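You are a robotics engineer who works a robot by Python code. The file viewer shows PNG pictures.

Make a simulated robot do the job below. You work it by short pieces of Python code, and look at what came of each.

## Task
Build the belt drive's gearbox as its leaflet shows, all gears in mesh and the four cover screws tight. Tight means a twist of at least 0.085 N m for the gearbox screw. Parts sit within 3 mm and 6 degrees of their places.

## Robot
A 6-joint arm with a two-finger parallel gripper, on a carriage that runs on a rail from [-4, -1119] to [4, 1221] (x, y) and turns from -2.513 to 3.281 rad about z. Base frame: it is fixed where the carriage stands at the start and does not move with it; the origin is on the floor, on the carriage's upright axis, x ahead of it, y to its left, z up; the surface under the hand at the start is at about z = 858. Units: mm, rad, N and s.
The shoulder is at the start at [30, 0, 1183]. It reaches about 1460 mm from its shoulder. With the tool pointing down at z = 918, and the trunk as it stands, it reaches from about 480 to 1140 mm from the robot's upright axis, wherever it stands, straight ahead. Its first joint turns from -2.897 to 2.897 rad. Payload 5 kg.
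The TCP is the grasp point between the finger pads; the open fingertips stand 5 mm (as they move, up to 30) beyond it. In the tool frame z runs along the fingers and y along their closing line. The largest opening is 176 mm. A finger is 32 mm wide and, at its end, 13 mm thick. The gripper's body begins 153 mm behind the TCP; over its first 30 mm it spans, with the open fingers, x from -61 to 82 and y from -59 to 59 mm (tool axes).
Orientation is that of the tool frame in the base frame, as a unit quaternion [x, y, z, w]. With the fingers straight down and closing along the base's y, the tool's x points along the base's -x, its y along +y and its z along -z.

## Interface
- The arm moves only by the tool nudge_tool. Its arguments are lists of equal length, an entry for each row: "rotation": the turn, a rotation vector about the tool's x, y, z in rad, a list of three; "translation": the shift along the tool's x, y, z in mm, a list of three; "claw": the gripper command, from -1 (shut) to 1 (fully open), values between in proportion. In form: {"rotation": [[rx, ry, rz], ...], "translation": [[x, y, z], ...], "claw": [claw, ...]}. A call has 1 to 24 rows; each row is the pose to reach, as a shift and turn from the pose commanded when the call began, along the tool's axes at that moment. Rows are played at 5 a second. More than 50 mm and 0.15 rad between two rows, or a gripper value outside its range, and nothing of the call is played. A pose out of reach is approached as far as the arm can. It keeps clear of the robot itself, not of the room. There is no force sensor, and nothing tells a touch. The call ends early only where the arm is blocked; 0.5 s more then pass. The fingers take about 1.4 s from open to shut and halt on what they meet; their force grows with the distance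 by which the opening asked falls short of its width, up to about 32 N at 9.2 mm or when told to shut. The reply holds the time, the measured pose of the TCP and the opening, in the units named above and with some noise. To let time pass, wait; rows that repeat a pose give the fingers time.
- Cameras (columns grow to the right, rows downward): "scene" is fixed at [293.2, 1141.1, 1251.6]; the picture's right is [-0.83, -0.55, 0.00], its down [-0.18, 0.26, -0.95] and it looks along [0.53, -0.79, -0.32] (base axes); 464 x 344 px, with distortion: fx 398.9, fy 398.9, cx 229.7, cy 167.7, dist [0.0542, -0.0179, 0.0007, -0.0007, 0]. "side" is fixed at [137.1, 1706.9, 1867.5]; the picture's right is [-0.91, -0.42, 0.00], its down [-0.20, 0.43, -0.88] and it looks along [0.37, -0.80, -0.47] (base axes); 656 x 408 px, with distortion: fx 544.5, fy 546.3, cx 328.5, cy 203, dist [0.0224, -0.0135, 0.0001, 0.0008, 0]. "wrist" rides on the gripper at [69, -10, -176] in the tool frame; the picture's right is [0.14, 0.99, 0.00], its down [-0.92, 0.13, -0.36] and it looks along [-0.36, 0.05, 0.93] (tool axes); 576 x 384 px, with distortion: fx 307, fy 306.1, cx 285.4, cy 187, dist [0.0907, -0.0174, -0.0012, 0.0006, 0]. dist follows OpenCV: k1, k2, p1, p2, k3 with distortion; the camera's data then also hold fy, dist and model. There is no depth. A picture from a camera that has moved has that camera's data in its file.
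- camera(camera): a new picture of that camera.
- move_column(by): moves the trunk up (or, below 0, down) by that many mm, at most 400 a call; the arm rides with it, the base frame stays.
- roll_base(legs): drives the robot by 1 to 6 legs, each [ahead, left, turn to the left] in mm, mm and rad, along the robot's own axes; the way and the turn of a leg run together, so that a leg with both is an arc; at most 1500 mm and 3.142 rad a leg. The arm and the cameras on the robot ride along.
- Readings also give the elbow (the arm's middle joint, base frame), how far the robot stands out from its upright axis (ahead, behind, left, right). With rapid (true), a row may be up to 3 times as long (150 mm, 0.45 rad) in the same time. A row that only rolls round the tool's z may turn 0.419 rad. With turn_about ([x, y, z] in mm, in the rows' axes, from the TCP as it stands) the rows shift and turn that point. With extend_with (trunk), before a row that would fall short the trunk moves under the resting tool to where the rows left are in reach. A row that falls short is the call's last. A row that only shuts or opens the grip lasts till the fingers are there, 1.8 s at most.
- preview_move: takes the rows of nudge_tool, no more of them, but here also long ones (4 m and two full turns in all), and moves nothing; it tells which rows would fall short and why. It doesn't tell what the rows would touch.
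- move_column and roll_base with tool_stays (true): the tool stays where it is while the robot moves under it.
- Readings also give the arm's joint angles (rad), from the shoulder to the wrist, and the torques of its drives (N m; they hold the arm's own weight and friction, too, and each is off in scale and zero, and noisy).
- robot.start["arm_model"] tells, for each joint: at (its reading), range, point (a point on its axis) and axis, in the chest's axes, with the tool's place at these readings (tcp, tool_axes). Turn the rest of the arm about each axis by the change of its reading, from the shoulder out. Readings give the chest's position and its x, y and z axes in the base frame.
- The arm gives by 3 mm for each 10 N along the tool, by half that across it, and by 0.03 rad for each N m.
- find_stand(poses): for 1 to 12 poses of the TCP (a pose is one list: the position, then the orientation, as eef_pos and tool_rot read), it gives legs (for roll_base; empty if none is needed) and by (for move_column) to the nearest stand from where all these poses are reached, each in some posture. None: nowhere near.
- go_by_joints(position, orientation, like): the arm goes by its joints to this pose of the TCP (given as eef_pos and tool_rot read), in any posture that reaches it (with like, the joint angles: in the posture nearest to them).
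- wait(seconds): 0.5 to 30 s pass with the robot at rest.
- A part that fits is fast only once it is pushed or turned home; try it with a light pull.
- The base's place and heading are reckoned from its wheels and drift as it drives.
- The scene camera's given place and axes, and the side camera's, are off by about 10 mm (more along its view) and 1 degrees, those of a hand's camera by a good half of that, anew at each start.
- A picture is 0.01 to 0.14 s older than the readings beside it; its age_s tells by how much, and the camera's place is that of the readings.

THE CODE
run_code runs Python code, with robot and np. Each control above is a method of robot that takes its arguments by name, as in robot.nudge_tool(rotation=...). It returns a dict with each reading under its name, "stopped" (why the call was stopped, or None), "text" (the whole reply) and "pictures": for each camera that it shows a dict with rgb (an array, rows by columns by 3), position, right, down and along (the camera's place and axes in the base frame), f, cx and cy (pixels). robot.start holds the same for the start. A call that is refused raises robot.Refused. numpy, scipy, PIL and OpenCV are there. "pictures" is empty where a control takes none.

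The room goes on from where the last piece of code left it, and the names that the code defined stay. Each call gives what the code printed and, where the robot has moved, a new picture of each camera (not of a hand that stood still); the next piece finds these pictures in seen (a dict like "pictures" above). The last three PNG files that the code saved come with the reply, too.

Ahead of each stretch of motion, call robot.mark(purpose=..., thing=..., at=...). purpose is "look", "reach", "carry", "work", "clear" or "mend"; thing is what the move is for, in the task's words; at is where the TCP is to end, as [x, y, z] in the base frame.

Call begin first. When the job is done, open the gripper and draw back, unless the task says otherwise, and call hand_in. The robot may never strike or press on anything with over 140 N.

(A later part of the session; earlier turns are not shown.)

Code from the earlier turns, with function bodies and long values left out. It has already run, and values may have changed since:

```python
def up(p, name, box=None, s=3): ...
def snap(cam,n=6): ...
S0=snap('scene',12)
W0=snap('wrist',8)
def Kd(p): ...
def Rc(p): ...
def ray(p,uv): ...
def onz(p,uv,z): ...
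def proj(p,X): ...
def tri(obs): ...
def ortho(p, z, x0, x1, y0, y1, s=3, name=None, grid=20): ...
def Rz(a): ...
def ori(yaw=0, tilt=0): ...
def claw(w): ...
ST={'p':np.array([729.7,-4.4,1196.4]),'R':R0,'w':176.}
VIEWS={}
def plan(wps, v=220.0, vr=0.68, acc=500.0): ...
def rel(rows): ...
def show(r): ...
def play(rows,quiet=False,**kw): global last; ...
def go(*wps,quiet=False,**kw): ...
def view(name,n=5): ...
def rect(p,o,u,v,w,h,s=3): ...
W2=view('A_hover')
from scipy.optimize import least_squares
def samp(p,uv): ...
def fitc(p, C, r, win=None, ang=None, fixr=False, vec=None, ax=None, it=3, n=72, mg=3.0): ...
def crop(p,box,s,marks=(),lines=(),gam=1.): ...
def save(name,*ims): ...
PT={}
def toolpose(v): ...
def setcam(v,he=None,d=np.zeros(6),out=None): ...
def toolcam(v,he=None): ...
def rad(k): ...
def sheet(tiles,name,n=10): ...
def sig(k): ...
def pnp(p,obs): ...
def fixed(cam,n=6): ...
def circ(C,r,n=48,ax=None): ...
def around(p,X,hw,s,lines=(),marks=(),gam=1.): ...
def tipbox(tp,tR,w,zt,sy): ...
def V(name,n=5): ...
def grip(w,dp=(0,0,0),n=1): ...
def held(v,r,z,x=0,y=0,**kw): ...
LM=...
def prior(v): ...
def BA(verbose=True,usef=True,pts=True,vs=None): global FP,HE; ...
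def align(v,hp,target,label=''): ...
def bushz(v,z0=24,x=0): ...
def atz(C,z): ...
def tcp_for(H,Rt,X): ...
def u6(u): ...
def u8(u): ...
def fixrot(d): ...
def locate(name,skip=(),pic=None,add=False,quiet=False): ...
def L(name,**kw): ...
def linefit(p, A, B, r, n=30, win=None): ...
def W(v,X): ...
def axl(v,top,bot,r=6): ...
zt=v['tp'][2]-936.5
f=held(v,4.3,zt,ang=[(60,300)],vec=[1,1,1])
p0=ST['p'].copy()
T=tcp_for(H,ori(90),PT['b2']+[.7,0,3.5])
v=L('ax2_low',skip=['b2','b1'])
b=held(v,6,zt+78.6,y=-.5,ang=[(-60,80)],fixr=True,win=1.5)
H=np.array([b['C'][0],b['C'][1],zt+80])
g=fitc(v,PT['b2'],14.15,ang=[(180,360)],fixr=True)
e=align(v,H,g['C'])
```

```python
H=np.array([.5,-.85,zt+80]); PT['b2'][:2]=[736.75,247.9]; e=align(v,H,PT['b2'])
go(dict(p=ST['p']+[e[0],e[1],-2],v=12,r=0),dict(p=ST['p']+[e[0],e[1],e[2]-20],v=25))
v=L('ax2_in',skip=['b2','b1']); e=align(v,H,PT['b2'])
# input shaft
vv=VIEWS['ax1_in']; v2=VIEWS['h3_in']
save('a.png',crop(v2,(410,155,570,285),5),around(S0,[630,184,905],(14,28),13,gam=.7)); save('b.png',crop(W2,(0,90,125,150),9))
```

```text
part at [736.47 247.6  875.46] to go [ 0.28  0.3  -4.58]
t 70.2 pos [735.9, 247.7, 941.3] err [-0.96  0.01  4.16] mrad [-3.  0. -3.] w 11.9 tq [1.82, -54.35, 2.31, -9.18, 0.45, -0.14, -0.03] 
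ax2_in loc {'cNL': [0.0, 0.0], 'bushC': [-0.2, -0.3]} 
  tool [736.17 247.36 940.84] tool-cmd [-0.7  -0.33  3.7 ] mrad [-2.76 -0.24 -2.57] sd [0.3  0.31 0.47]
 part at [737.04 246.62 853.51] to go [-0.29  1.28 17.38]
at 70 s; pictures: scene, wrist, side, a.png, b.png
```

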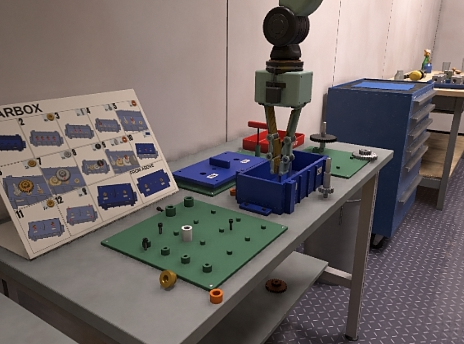

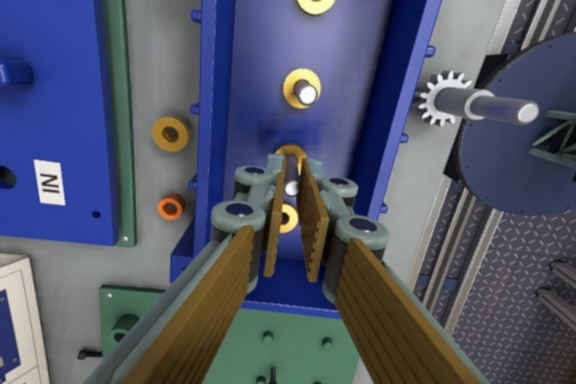

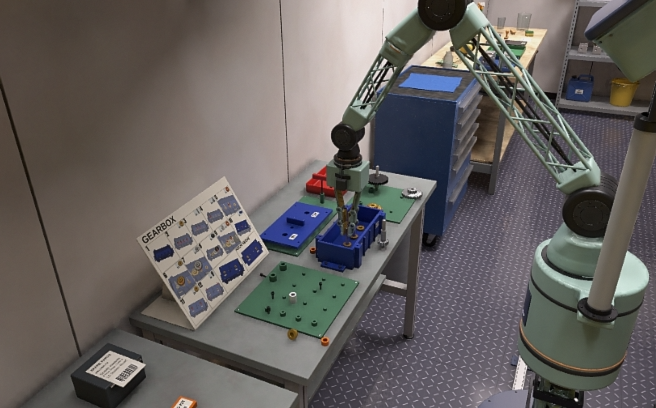

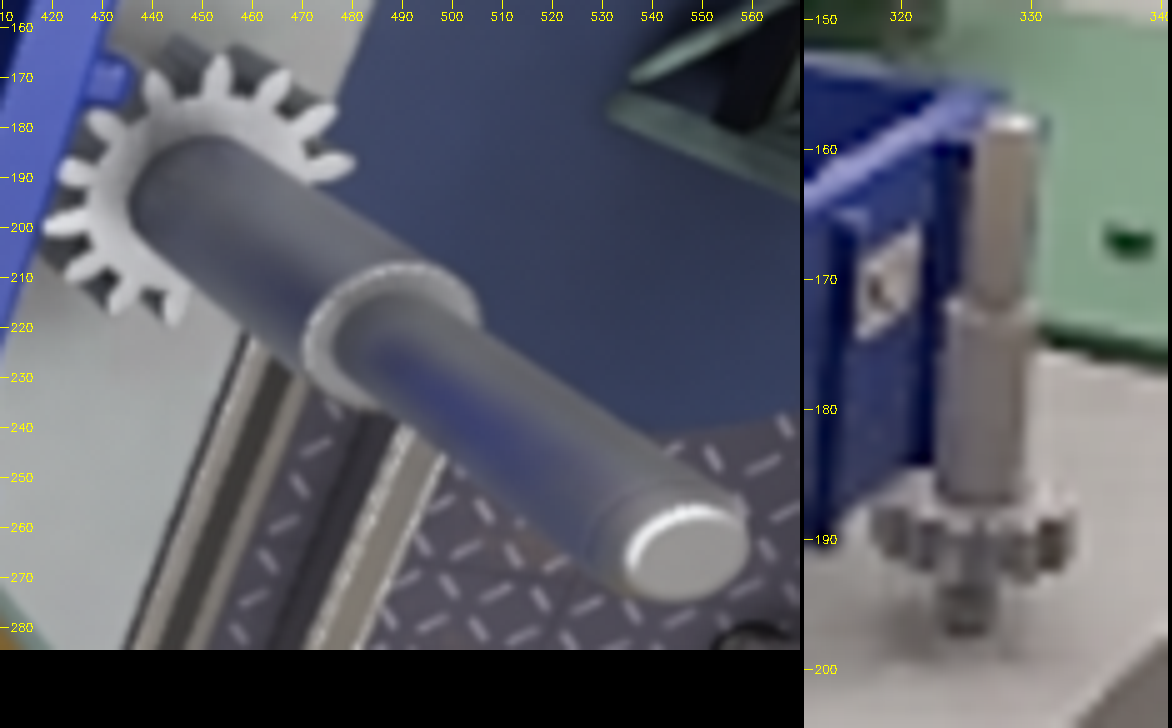

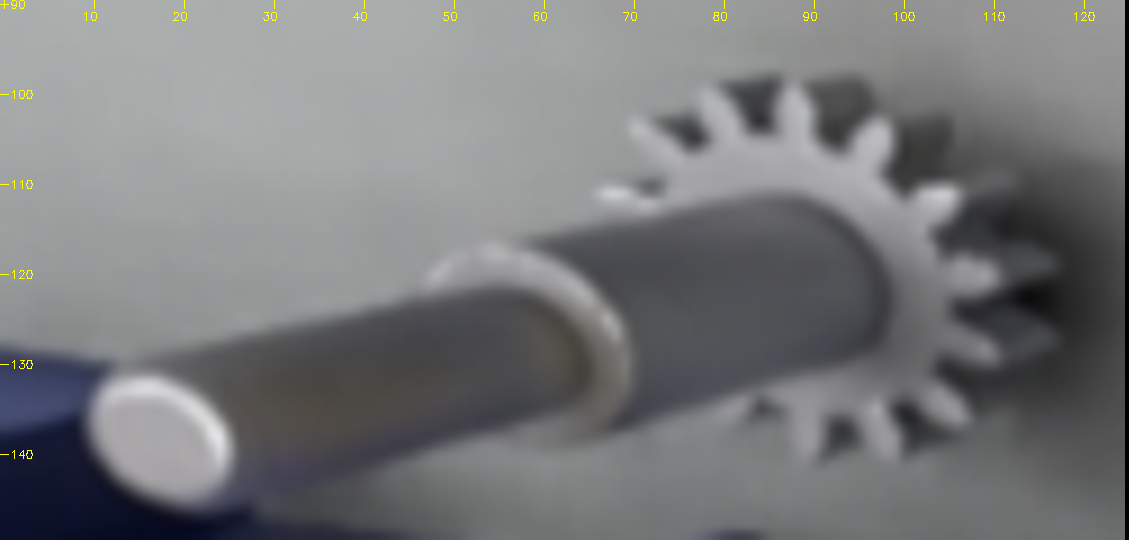

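```python
robot.mark(purpose='clear',thing='second axle',at=[736,248,1000])
grip(26,(0,0,3.2))
LM.pop('b2')
robot.mark(purpose='reach',thing='input shaft',at=[629.8,184.3,959])
p0=ST['p'].copy(); T=PT['shaft']+[.8,0,0]
go(dict(p=p0+[0,0,25],v=80,r=0),dict(p=[p0[0],p0[1],1010],r=20),dict(p=[T[0],T[1],1010],w=28,r=16),dict(p=T+[0,0,18],v=90,r=0),dict(p=T+[0,0,3],v=40))
v=L('in_down',pic='a.png'); f=held(v,4.3,3,ang=[(60,300)],vec=[1,1,1]); save('b.png',crop(v,(250,115,335,220),8,[(f['E'],(255,0,0))]))
```

```text
t 70.9 pos [736.0, 247.7, 941.1] err [-0.86  0.01  0.76] mrad [-3.  0. -3.] w 25.6 tq [1.54, -60.3, 2.19, -10.93, 0.25, 0.07, -0.04] 
t 73.6 pos [629.9, 184.3, 960.3] err [-0.73  0.01  0.95] mrad [ 6. -0. -3.] w 27.9 tq [1.49, -52.6, 2.67, -8.67, 0.29, 0.1, 0.0] 
in_down loc {'bNR': [-0.5, -0.1], 'bNL': [-0.1, -0.1], 'bFL': [-0.0, 0.3], 'b4': [0.3, 0.2], 'b1': [0.3, -0.6]} 
  tool [630.84 184.14 959.37] tool-cmd [ 0.21 -0.15  0.03] mrad [ 4.72  0.05 -1.4 ] sd [0.16 0.15 0.27]
held r 4.3 -> [0.11 1.25 3.  ] 4.0 mad 0.04 48
at 74 s; pictures: scene, wrist, side, a.png, b.png
```

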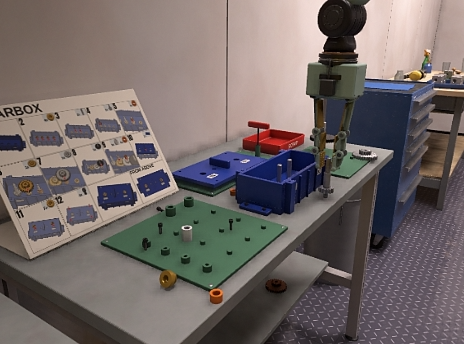

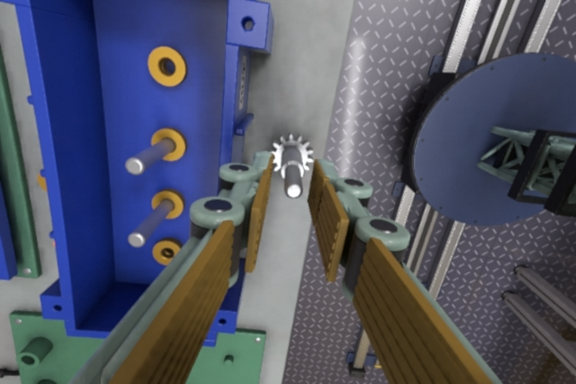

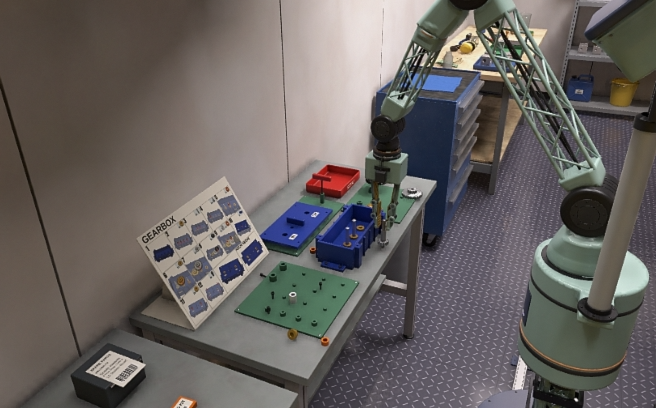

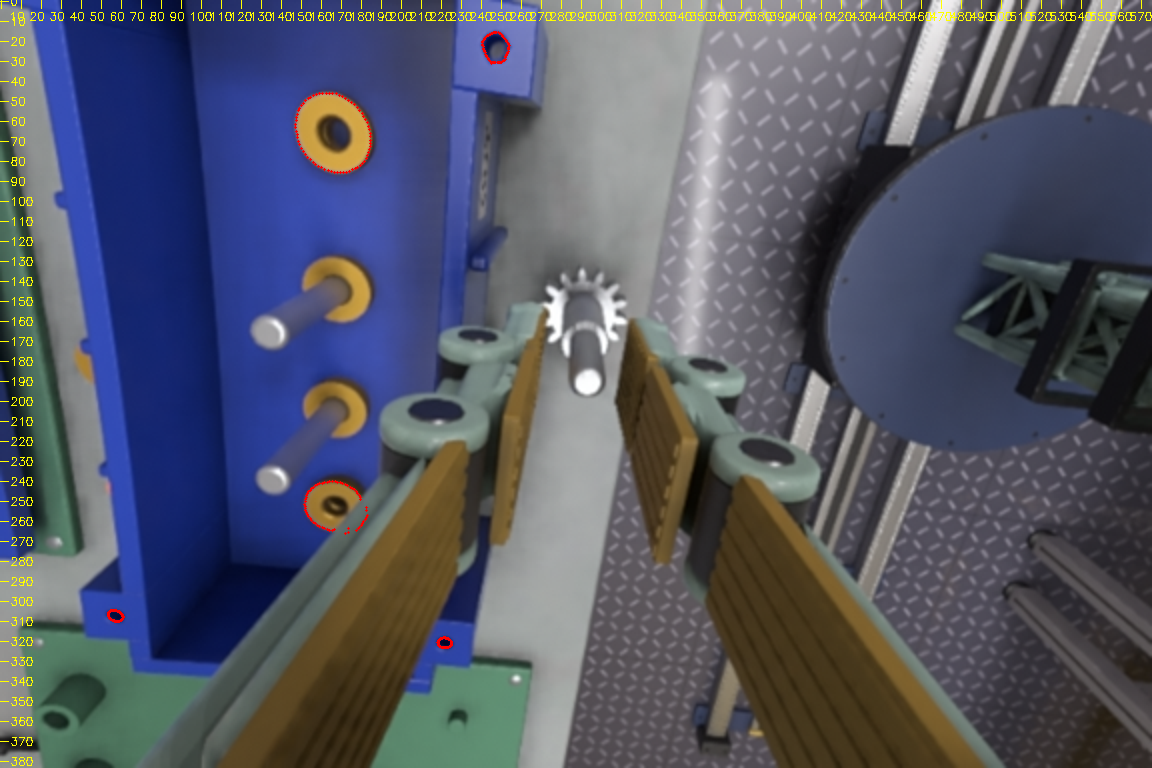

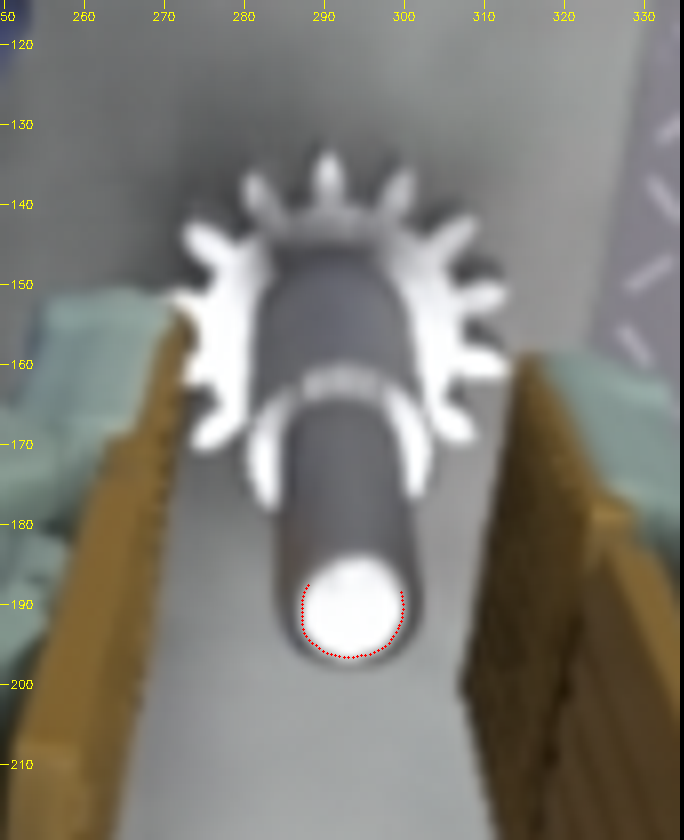

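```python
from scipy.optimize import minimize
MOD=2.5
def toothhalf(N,r):
    rp=MOD*N/2; al=np.radians(20); rb=rp*np.cos(al); inv=lambda a:np.tan(a)-a
    return (np.pi*MOD/2-.5)/(2*rp)+inv(al)-inv(np.arccos(rb/np.maximum(r,rb)))
def gearline(C,N,ph):
    rp=MOD*N/2; rs=np.linspace(rp-1.25*MOD,rp+MOD,5); h=toothhalf(N,rs); o=[]
    for k in range(N):
        a=np.radians(ph)+2*np.pi*k/N; o+=[(r,a-x) for r,x in zip(rs,h)]+[(r,a+x) for r,x in zip(rs[::-1],h[::-1])]
    o=np.array(o+o[:1]); return np.array(C)+np.stack([o[:,0]*np.cos(o[:,1]),o[:,0]*np.sin(o[:,1]),0*o[:,0]],1)
def fitg(p,C,N,ang=(0,360),sgn=1,ph=None,fixc=False,vec=(1,1,1),rng=1.5):
    # teeth whose angle lies in ang; score = brightness inside the tooth outline minus just outside it
    C=np.array(C,float); rp=MOD*N/2; rs=np.linspace(rp-.6*MOD,rp+.75*MOD,5); h=toothhalf(N,rs); vec=np.array(vec)/np.sum(np.abs(vec))
    rin=np.r_[rs,rs,rp+MOD-.7]; ain=np.r_[h*.45,-h*.45,0]; rout=np.r_[rs,rs,rp+MOD+.9]; aout=np.r_[h+.9/rs,-h-.9/rs,0]
    def sc(x,ks,det=False):
        a=np.radians(x[2])+2*np.pi*ks/N
        def I(r,b):
            A=a[:,None]+b; X=np.stack([C[0]+x[0]+r*np.cos(A),C[1]+x[1]+r*np.sin(A),np.full(A.shape,C[2])],-1)
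            return samp(p,proj(p,X.reshape(-1,3)))@vec
        d=(sgn*(I(rin,ain)-I(rout,aout))).reshape(len(ks),-1)
        return -np.mean(np.sign(d)*np.log1p(abs(d)/25))
    def kk(ph):
        a=(ph+360*np.arange(N)/N); m=np.zeros(N,bool)
        for lo,hi in (ang if np.ndim(ang)==2 else [ang]): m|=((a-lo)%360)<=(hi-lo)
        return np.arange(N)[m]
    st=[0] if fixc else np.arange(-rng,rng+.01,.75)
    best=min(((sc((dx,dy,f),kk(f)),dx,dy,f) for dx in st for dy in st for f in (np.arange(0,360/N,360/N/10) if ph is None else [ph])))
    ks=kk(best[3])
    if fixc: s=minimize(lambda x:sc((0,0,x[0]),ks),[best[3]],method='Nelder-Mead',options=dict(initial_simplex=[[best[3]],[best[3]+1]],xatol=.02)); x=np.array([0,0,s.x[0]])
    else: x0=np.array(best[1:]); s=minimize(sc,x0,args=(ks,),method='Nelder-Mead',options=dict(initial_simplex=np.vstack([x0,x0+np.diag([.4,.4,1])]),xatol=.01,fatol=1e-4)); x=s.x
    return dict(C=C+[x[0],x[1],0],ph=x[2]%(360/N),score=-s.fun,N=N)
obs=[]
for n in('in_down','h3_in','A_hover','ax1_in','over','start'):
    vv=VIEWS[n]; d=PT['shaft']-vv['position']; a=np.degrees(np.arctan2(-d[1],-d[0]))
    g=fitg(vv,[629.8,184.3,875],14,(a-110,a+110)); print(n,g); obs.append((vv,proj(vv,g['C'])[0]))
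print(tri(obs))
g=fitg(v,[629.8,184.3,875],14,(160,380))
save('b.png',crop(v,(260,120,325,190),10,lines=[(proj(v,gearline(g['C'],14,g['ph'])),(255,0,0))]))
```

```text
in_down {'C': array([629.47, 184.7 , 875.  ]), 'ph': np.float64(22.576177130065197), 'score': np.float64(1.3041966997349113), 'N': 14}
h3_in {'C': array([628.85, 184.53, 875.  ]), 'ph': np.float64(22.274106101580436), 'score': np.float64(1.514889593160387), 'N': 14}
A_hover {'C': array([629.98, 183.55, 875.  ]), 'ph': np.float64(22.176644083011624), 'score': np.float64(1.304083613862234), 'N': 14}
ax1_in {'C': array([629.01, 184.77, 875.  ]), 'ph': np.float64(22.22122693845017), 'score': np.float64(1.6411181312200562), 'N': 14}
over {'C': array([629.68, 183.8 , 875.  ]), 'ph': np.float64(21.93183304647878), 'score': np.float64(1.352552986669667), 'N': 14}
start {'C': array([629.74, 185.14, 875.  ]), 'ph': np.float64(21.98566486927442), 'score': np.float64(1.2565742510098503), 'N': 14}
(array([629.71, 184.26, 876.48]), [0.16, 0.2, 0.15, 0.12, 0.3, 0.28])
at 74 s; pictures: b.png
```

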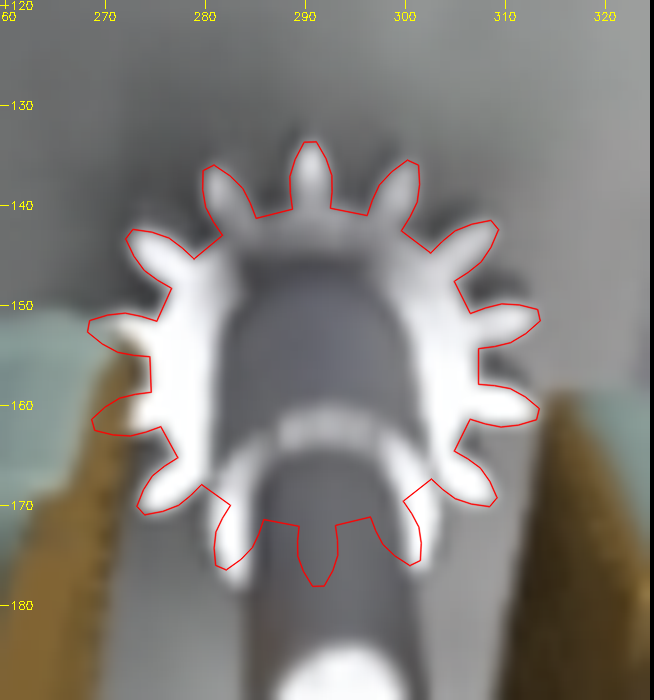

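```python
play([(ST['p']+[-.9,0,0],ST['R'],20),(ST['p']+[-.9,0,0],ST['R'],0),(ST['p']+[-.9,0,0],ST['R'],0)])
v=L('in_held',skip=['b1']); zt=v['tp'][2]-956.35; zg=v['tp'][2]-876.5
def heldgear(v,N,z,ang=(-75,75),x=0,y=0,**kw):
    g=fitg(toolcam(v),[x,y,z],N,ang,**kw); print('gear in hand',g); return g
f=held(v,4.0,zt,ang=[(60,300)],vec=[1,1,1]); g=heldgear(v,14,zg)
H=g['C']+(g['C']-[f['C'][0],0,zt])*27/80; print(H)
robot.mark(purpose='carry',thing='input shaft to the IN bushing',at=[736.6,300,964])
p0=ST['p'].copy(); T=tcp_for(H,ori(90),PT['b1']+[.5,0,3.5])
go(dict(p=[p0[0],p0[1],1070],r=30,v=150),dict(p=[T[0],T[1],1065],r=25),dict(p=T+[0,0,14],v=120,r=0),dict(p=T,v=30))
v=L('in_low',skip=['b1'],pic='b.png'); f=held(v,4.0,zt,ang=[(60,300)],vec=[1,1,1]); g=heldgear(v,14,zg)
H=g['C']+(g['C']-[f['C'][0],0,zt])*27/80; e=align(v,H,PT['b1'])
save('a.png',crop(v,(260,115,325,205),10,lines=[(proj(toolcam(v),gearline(g['C'],14,g['ph'])),(255,0,0)),(proj(v,circ(PT['b1'],14.15)),(0,255,0))]))
```

```text
t 74.9 pos [628.3, 184.2, 960.0] err [-1.43 -0.09  0.65] mrad [-0. -3. -3.] w 11.6 tq [1.8, -50.8, 2.59, -9.29, 0.27, 0.23, -0.04] 
in_held loc {'bNR': [-0.8, -0.2], 'bFL': [-0.1, 0.0], 'b4': [0.3, 0.1]} 
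  tool [629.34 184.64 959.76] tool-cmd [-0.39  0.35  0.41] mrad [ 1.93 -2.28 -1.3 ] sd [0.21 0.16 0.33]
held r 4.0 -> [0.29 0.1  3.41] 4.07 mad 0.04 48
gear in hand {'C': array([ 0.18, -0.14, 83.26]), 'ph': np.float64(16.696727715879746), 'score': np.float64(1.1825853144610114), 'N': 14}
[  0.14  -0.18 110.21]
t 78.1 pos [736.0, 301.6, 986.0] err [-0.87  1.4   1.43] mrad [ 1.  1. -3.] w 11.6 tq [1.22, -60.18, 2.14, -12.09, 0.14, 0.01, 0.1] 
in_low loc {'bNL': [-0.0, -0.0], 'bFL': [-0.1, 0.1], 'cNL': [0.1, -0.0], 'cIN': [-0.1, 0.1], 'cA1': [-0.0, -0.1], 'white': [0.1, -0.0], 'bushC': [0.1, -0.3]} 
  tool [736.21 301.09 986.47] tool-cmd [-0.66  0.89  1.9 ] mrad [-1.14 -0.81 -1.12] sd [0.17 0.15 0.22]
held r 4.0 -> [-0.19 -0.01  3.41] 3.82 mad 0.09 48
gear in hand {'C': array([ 0.25, -0.16, 83.26]), 'ph': np.float64(16.775171515736226), 'score': np.float64(1.4324440998508716), 'N': 14}
 part at [736.52 300.57 876.26] to go [ 0.03 -0.51 -5.4 ]
at 78 s; pictures: scene, wrist, side, b.png, a.png
```

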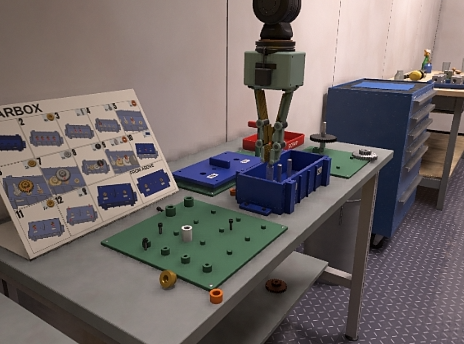

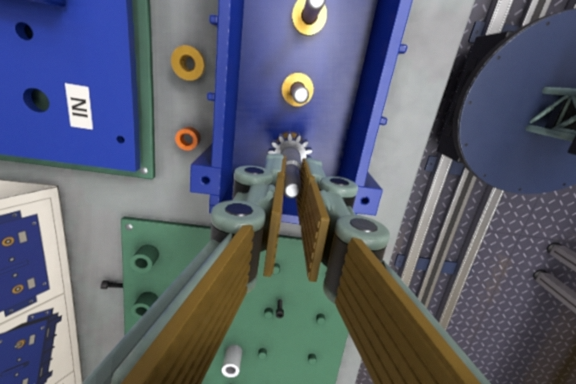

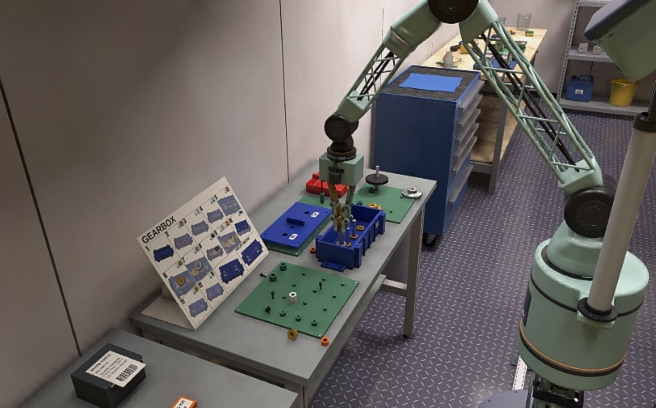

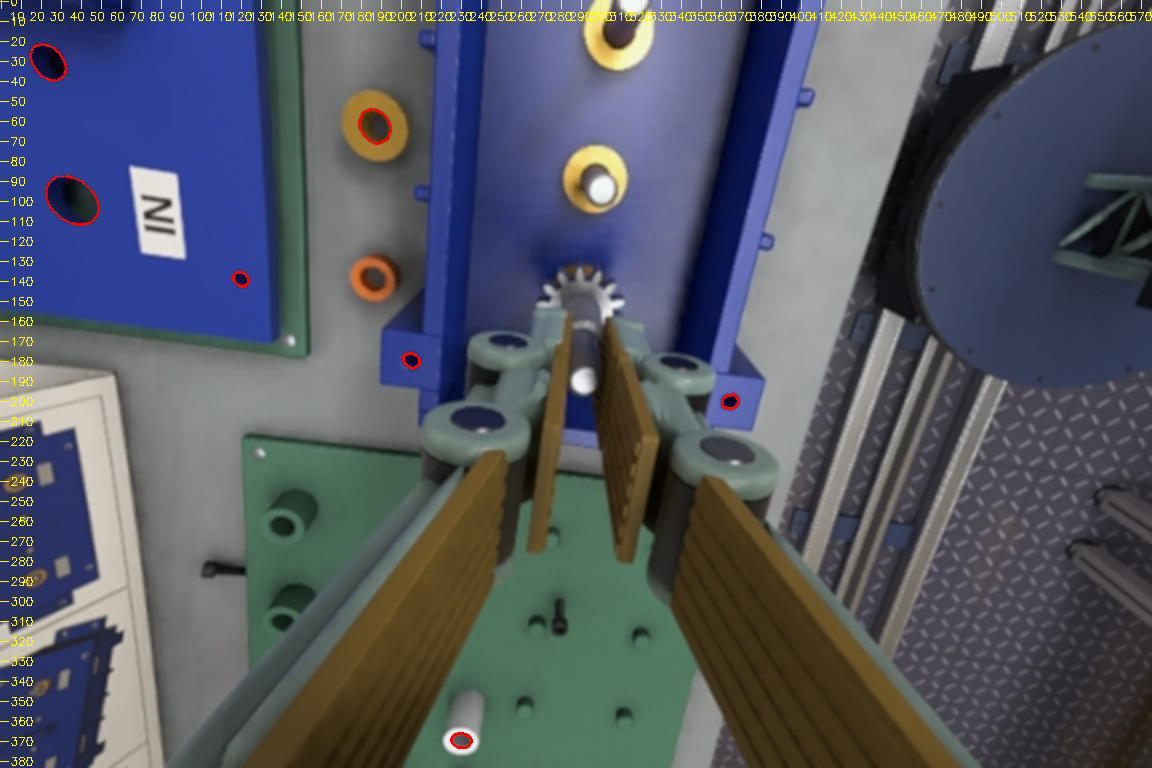

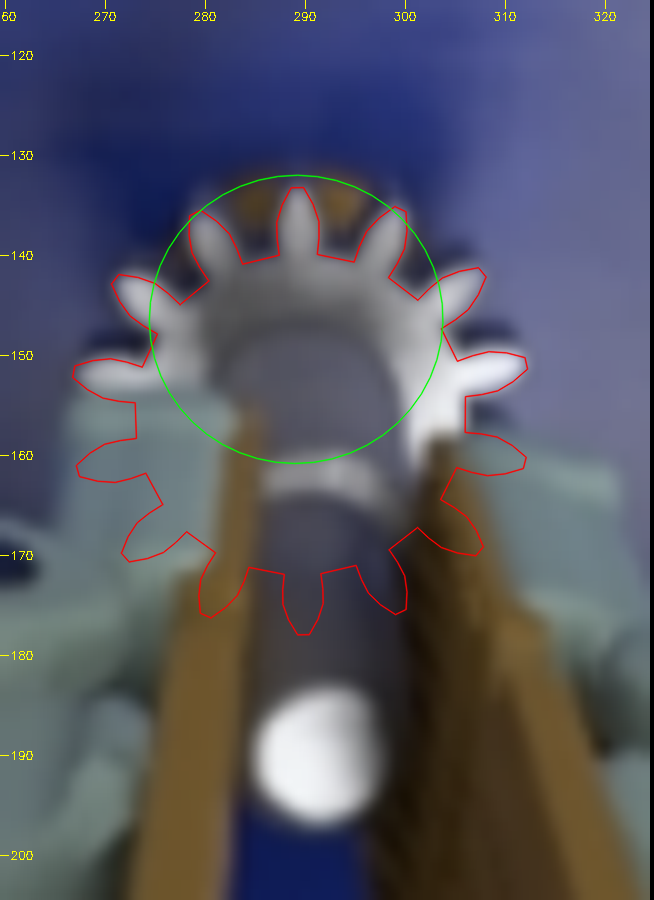

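```python
go(dict(p=ST['p']+[.1,-.35,-2],v=12,r=0),dict(p=ST['p']+[.1,-.35,e[2]-19],v=25))
v=L('in_in',skip=['b1']); g=heldgear(v,14,zg); e=align(v,H,PT['b1']); print('pinion top',W(v,g['C']))
# orange spacer behind the housing
obs=[]
for n in('h1_low','h2_in','h3_in','ax1_in','in_low','ax2_in','over'):
    vv=VIEWS[n]; f=fitc(vv,[837.3,309.3,861],6.6); 
    if f: print(n,f['C'],f['r'],f['mad']); obs.append((vv,f['uv']))
print(tri(obs))
ortho(VIEWS['in_low'],926,770,900,200,380,6,'a.png',10)
save('b.png',around(VIEWS['h1_in'],[837,309,856],25,12),around(S0,[612,697,856],12,25))
```

```text
t 79.5 pos [736.6, 301.0, 967.3] err [-0.37  1.15  7.12] mrad [-1. -1. -3.] w 11.6 tq [1.82, -50.65, 2.25, -8.67, 0.42, -0.27, -0.03] 
in_in loc {'bNL': [-0.1, -0.1], 'bFL': [0.2, 0.1], 'cNL': [0.1, -0.0], 'cIN': [-0.1, 0.0], 'bushC': [0.1, -0.1]} 
  tool [736.41 300.72 966.79] tool-cmd [-0.56  0.87  6.61] mrad [-1.52 -1.64 -1.26] sd [0.16 0.17 0.26]
gear in hand {'C': array([ 0.12,  0.11, 83.26]), 'ph': np.float64(16.675336533080362), 'score': np.float64(1.5836770850506712), 'N': 14}
 part at [736.81 300.15 856.59] to go [-0.26 -0.09 14.28]
pinion top [736.43 300.47 883.53]
h1_low [836.86 308.88 861.  ] 6.358606680441878 0.10541832007214413
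h2_in [837.09 308.95 861.  ] 6.151387465678546 0.09323898676745523
h3_in [835.69 309.98 861.  ] 7.501382498223653 0.24740988911533046
ax1_in [837.14 309.12 861.  ] 6.164696848645514 0.06715717475009031
in_low [837.1  309.01 861.  ] 6.146152561501928 0.09580929227455703
ax2_in [836.98 309.02 861.  ] 6.113661919628998 0.08968552727428802
over [837.24 308.92 861.  ] 6.00084963926039 0.1522749619186241
(array([836.54, 308.68, 861.92]), [0.11, 0.33, 1.32, 0.36, 0.29, 0.18, 0.38])
at 80 s; pictures: scene, wrist, side, a.png, b.png
```

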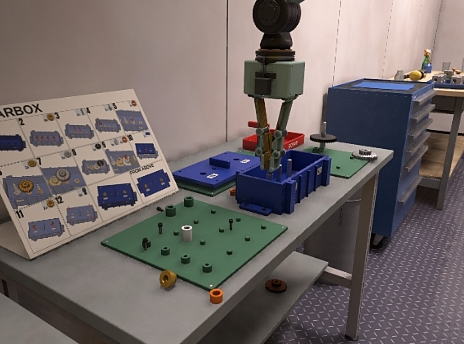

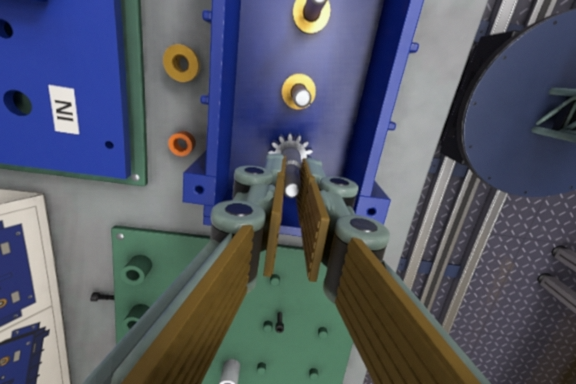

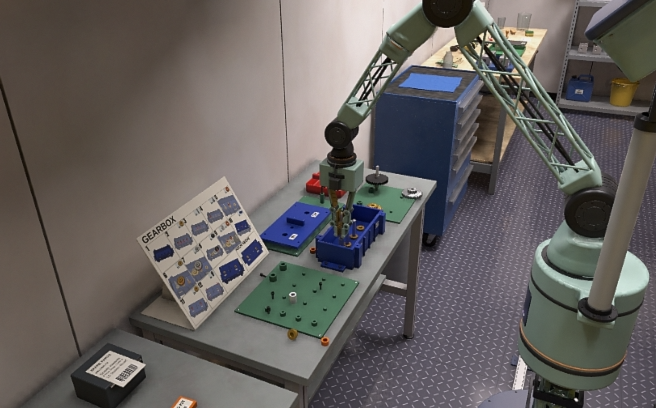

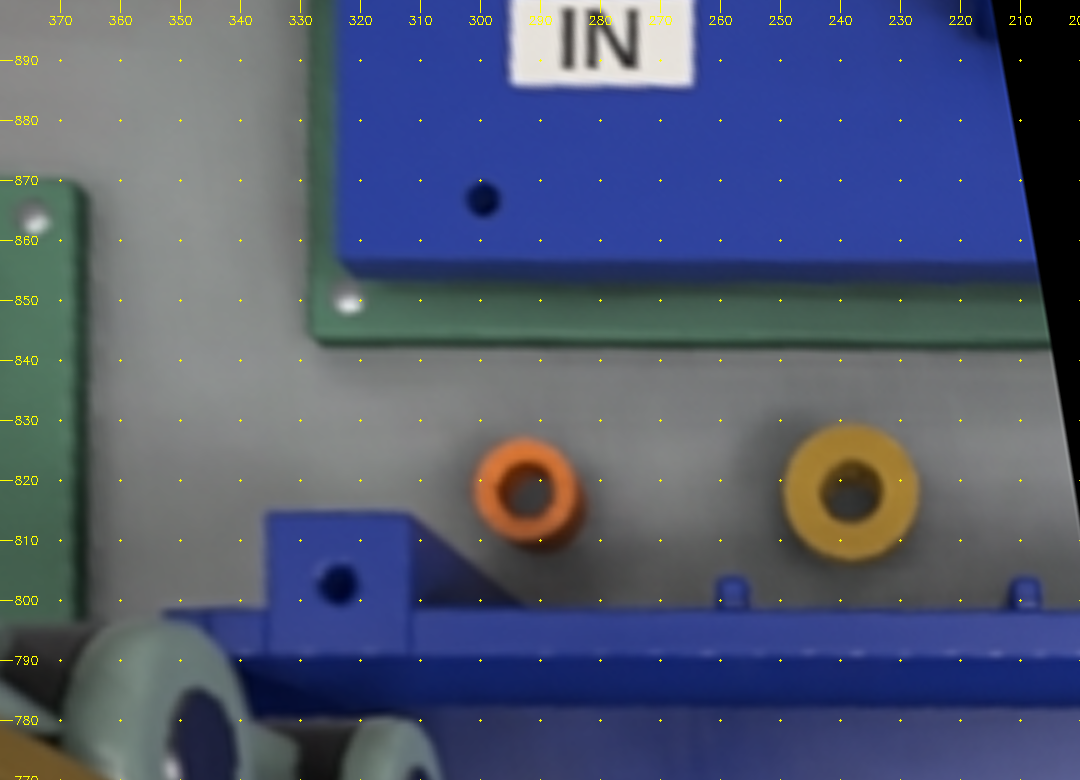

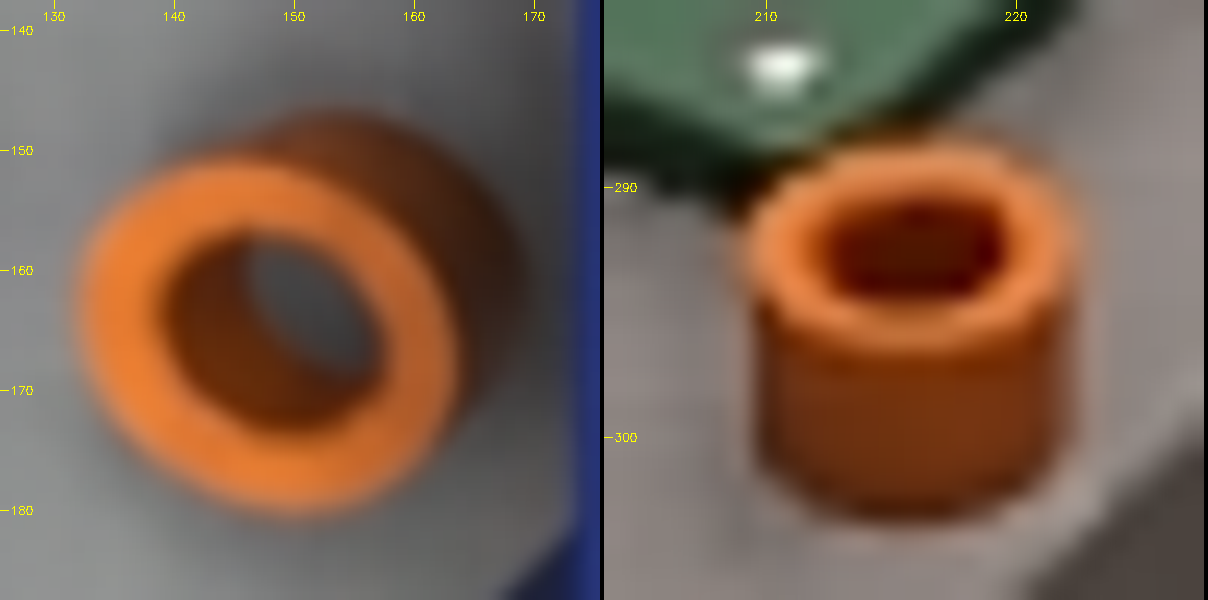

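```python
tc=toolcam(W2)
def symm(ul,ur):
    f=lambda x:np.r_[proj(tc,[x[0],-x[1],x[2]])[0]-ul,proj(tc,x)[0]-ur]
    s=least_squares(f,[20,40,-10]); return s.x,s.fun
k1=symm((219.5,164.3),(370.7,184.3)); k2=symm((192,201.1),(407.1,228.3)); print(k1,k2)
ax=(np.array([0,1.,0]),np.array([0,0,1.])); Ls=[]
for k,r in((k1[0],12.5),(k2[0],12.5)):
    for s_ in(-1,1): Ls+=[circ([k[0]-3,s_*k[1],k[2]],r,ax=ax)]
save('a.png',crop(tc,(150,140,450,300),4,lines=[(proj(tc,l),(255,0,0)) for l in Ls]))
ortho(VIEWS['ax1_high'],926.4,640,830,50,370,4,'b.png',10)
ortho(W0,883,590,880,-290,30,4,'c.png',20)
```

```text
(array([ 15.47,  42.99, -10.51]), array([-0.02,  0.12,  0.02, -0.12])) (array([ 16.95,  42.9 , -64.8 ]), array([-0.02,  0.14,  0.02, -0.14]))
at 80 s; pictures: a.png, b.png, c.png
```

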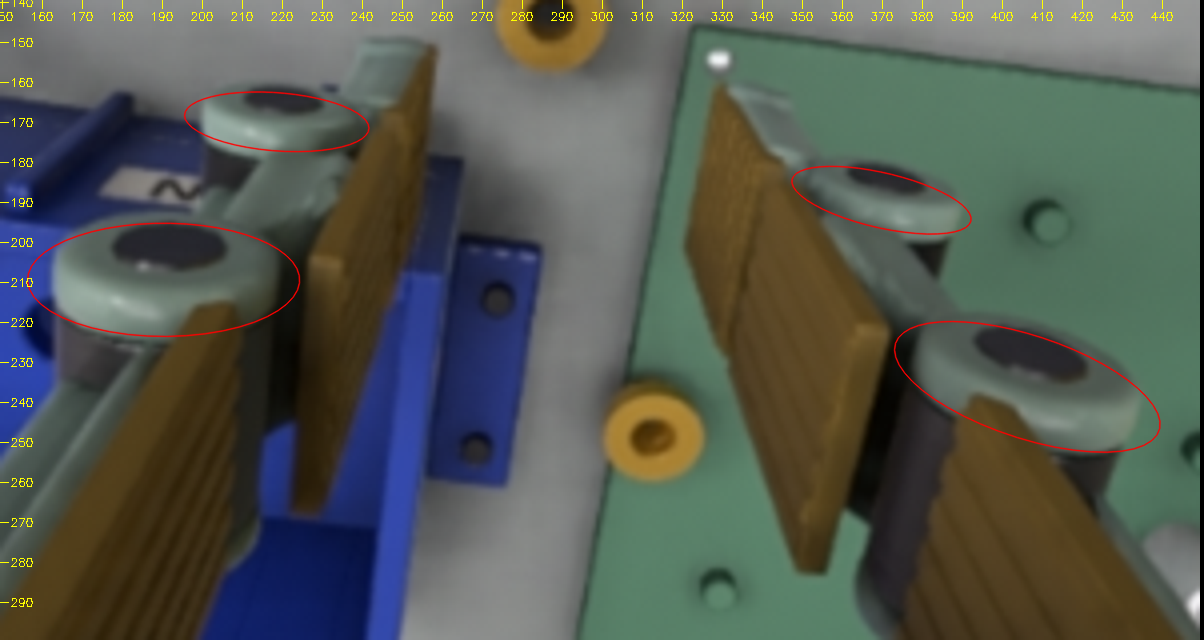

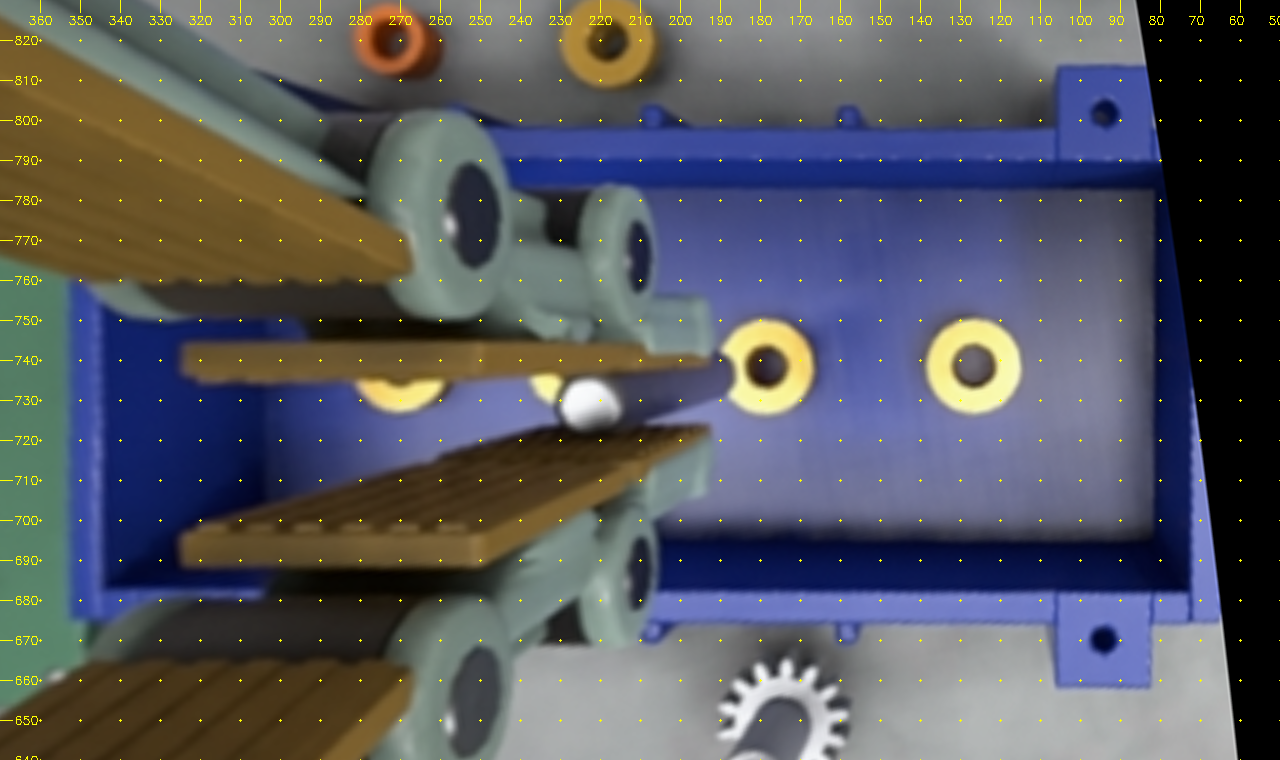

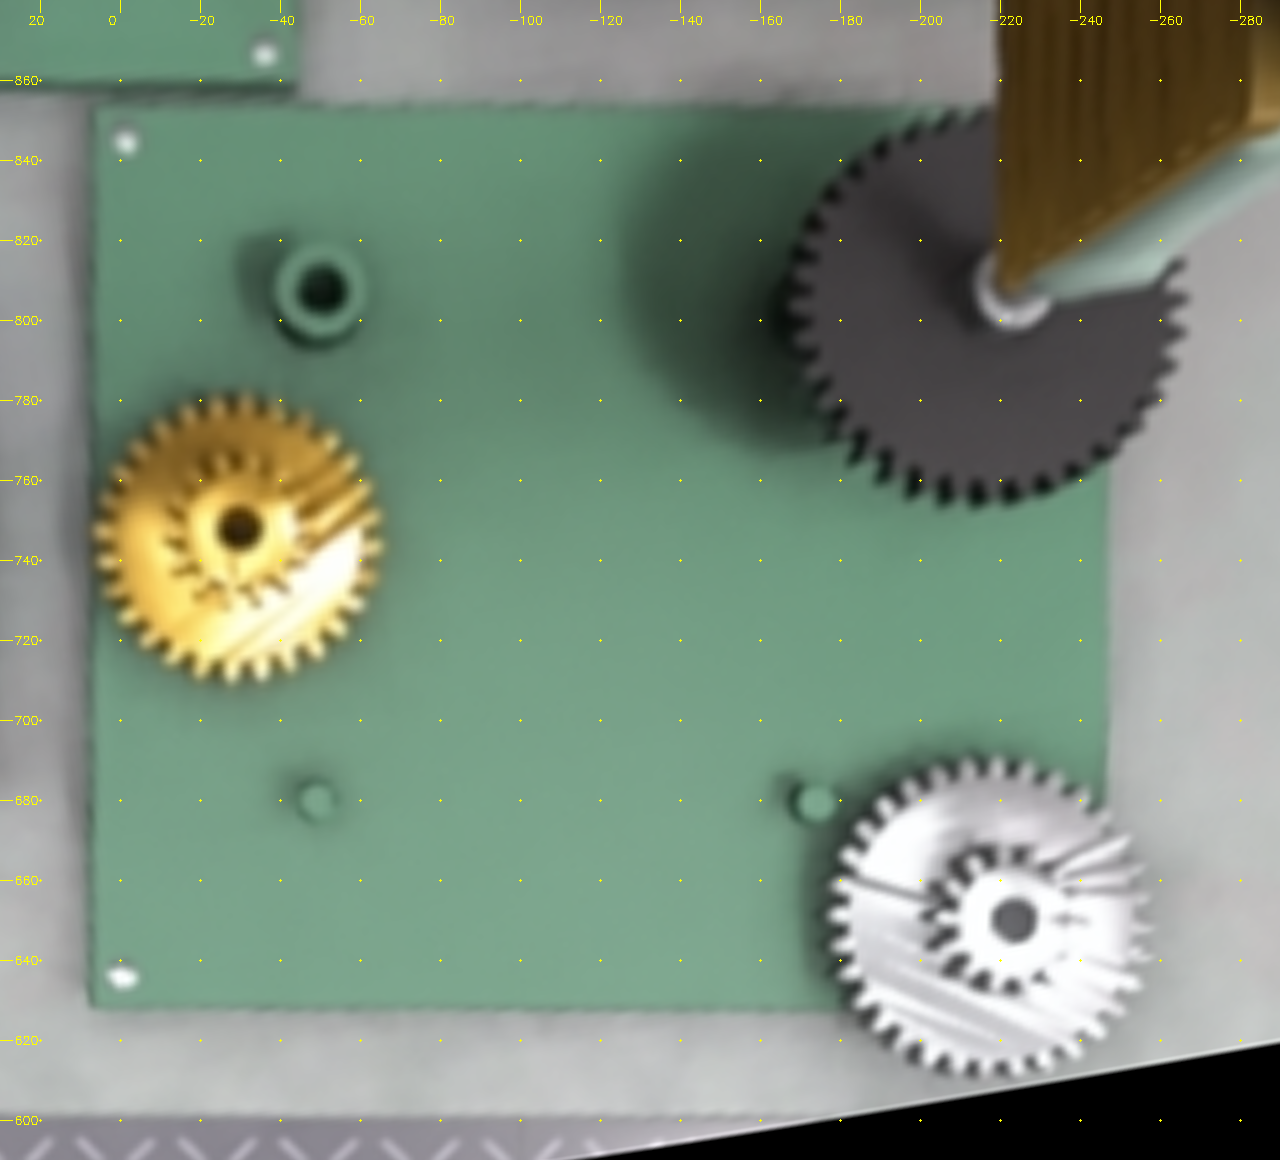

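```python
def top(vv,X,r=4.3,quiet=False):
    d=np.array(X)-vv['position']; a=np.degrees(np.arctan2(d[1],d[0])); ang=[(a-120,a+120)] if np.hypot(*d[:2])>25 else None
    f=fitc(vv,X,r,vec=[1,1,1],ang=ang,win=1.6,it=5)
    if not quiet: print('top',f['C'],round(f['r'],2),round(f['mad'],2))
    return f
PT['t3']=np.array([736,190,933.8]); PT['t2']=np.array([736.5,247.7,933.8])
for k,ns in(('t3',('ax2_low','ax2_in','in_down')),('t2',('in_low','in_in','in_down'))):
    obs=[(VIEWS[n],top(VIEWS[n],PT[k])['uv']) for n in ns]; PT[k],er=tri(obs); print(k,PT[k],er)
robot.mark(purpose='clear',thing='input shaft',at=[736.5,300,1020])
grip(26,(0,0,5)); LM.pop('b1')
PT['or1']=np.array([836.9,308.9,861.6])
robot.mark(purpose='reach',thing='orange spacer',at=[838.5,309,883])
p0=ST['p'].copy(); T=PT['or1']+[2.5,0,0]
go(dict(p=p0+[0,0,25],v=80,r=0),dict(p=[p0[0],p0[1],1015],r=12),dict(p=[T[0],T[1],1005],R=ori(0),w=32,r=18),dict(p=T+[0,0,36],v=130,r=0),dict(p=T+[0,0,21.3],v=35))
v=L('or1_down',pic='a.png'); f=held(v,6.2,21.5,x=2); g=held(v,10.5,21.5,x=2,ang=[(70,290)]); save('b.png',crop(v,(250,135,335,220),8,[(f['E'],(255,0,0)),(g['E'],(255,0,0))]))
```

```text
top [735.58 189.99 933.8 ] 4.48 0.12
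top [735.24 189.81 933.8 ] 4.45 0.11
top [736.43 189.55 933.8 ] 5.55 0.1
t3 [735.64 189.59 934.97] [0.34, 0.33, 0.55]
top [736.64 247.05 933.8 ] 4.44 0.07
top [736.67 247.15 933.8 ] 4.41 0.06
top [736.92 247.15 933.8 ] 5.84 0.06
t2 [736.72 247.04 934.07] [0.06, 0.09, 0.11]
t 80.3 pos [736.0, 300.1, 965.3] err [-0.97  0.25  0.12] mrad [-0. -3. -3.] w 25.8 tq [1.35, -58.58, 2.47, -11.92, 0.27, 0.08, 0.05] 
t 85.2 pos [839.3, 310.9, 883.5] err [-0.1  2.   0.6] mrad [-4. -4.  0.] w 31.2 tq [1.54, -68.28, 2.11, -11.51, 0.25, 0.14, 0.02] 
or1_down loc {'bFL': [0.1, 0.2], 'cNL': [-0.1, -0.0], 'cIN': [0.1, -0.1], 'cA2': [0.0, -0.1], 'bushC': [-0.4, -0.3]} 
  tool [838.74 310.06 882.13] tool-cmd [-0.66  1.16 -0.77] mrad [-3.4  -2.05 -1.44] sd [0.15 0.08 0.24]
held r 6.2 -> [ 1.47 -1.06 21.5 ] 6.54 mad 0.16 72
held r 10.5 -> [ 1.53 -0.66 21.5 ] 10.76 mad 0.06 43
at 85 s; pictures: scene, wrist, side, a.png, b.png
```

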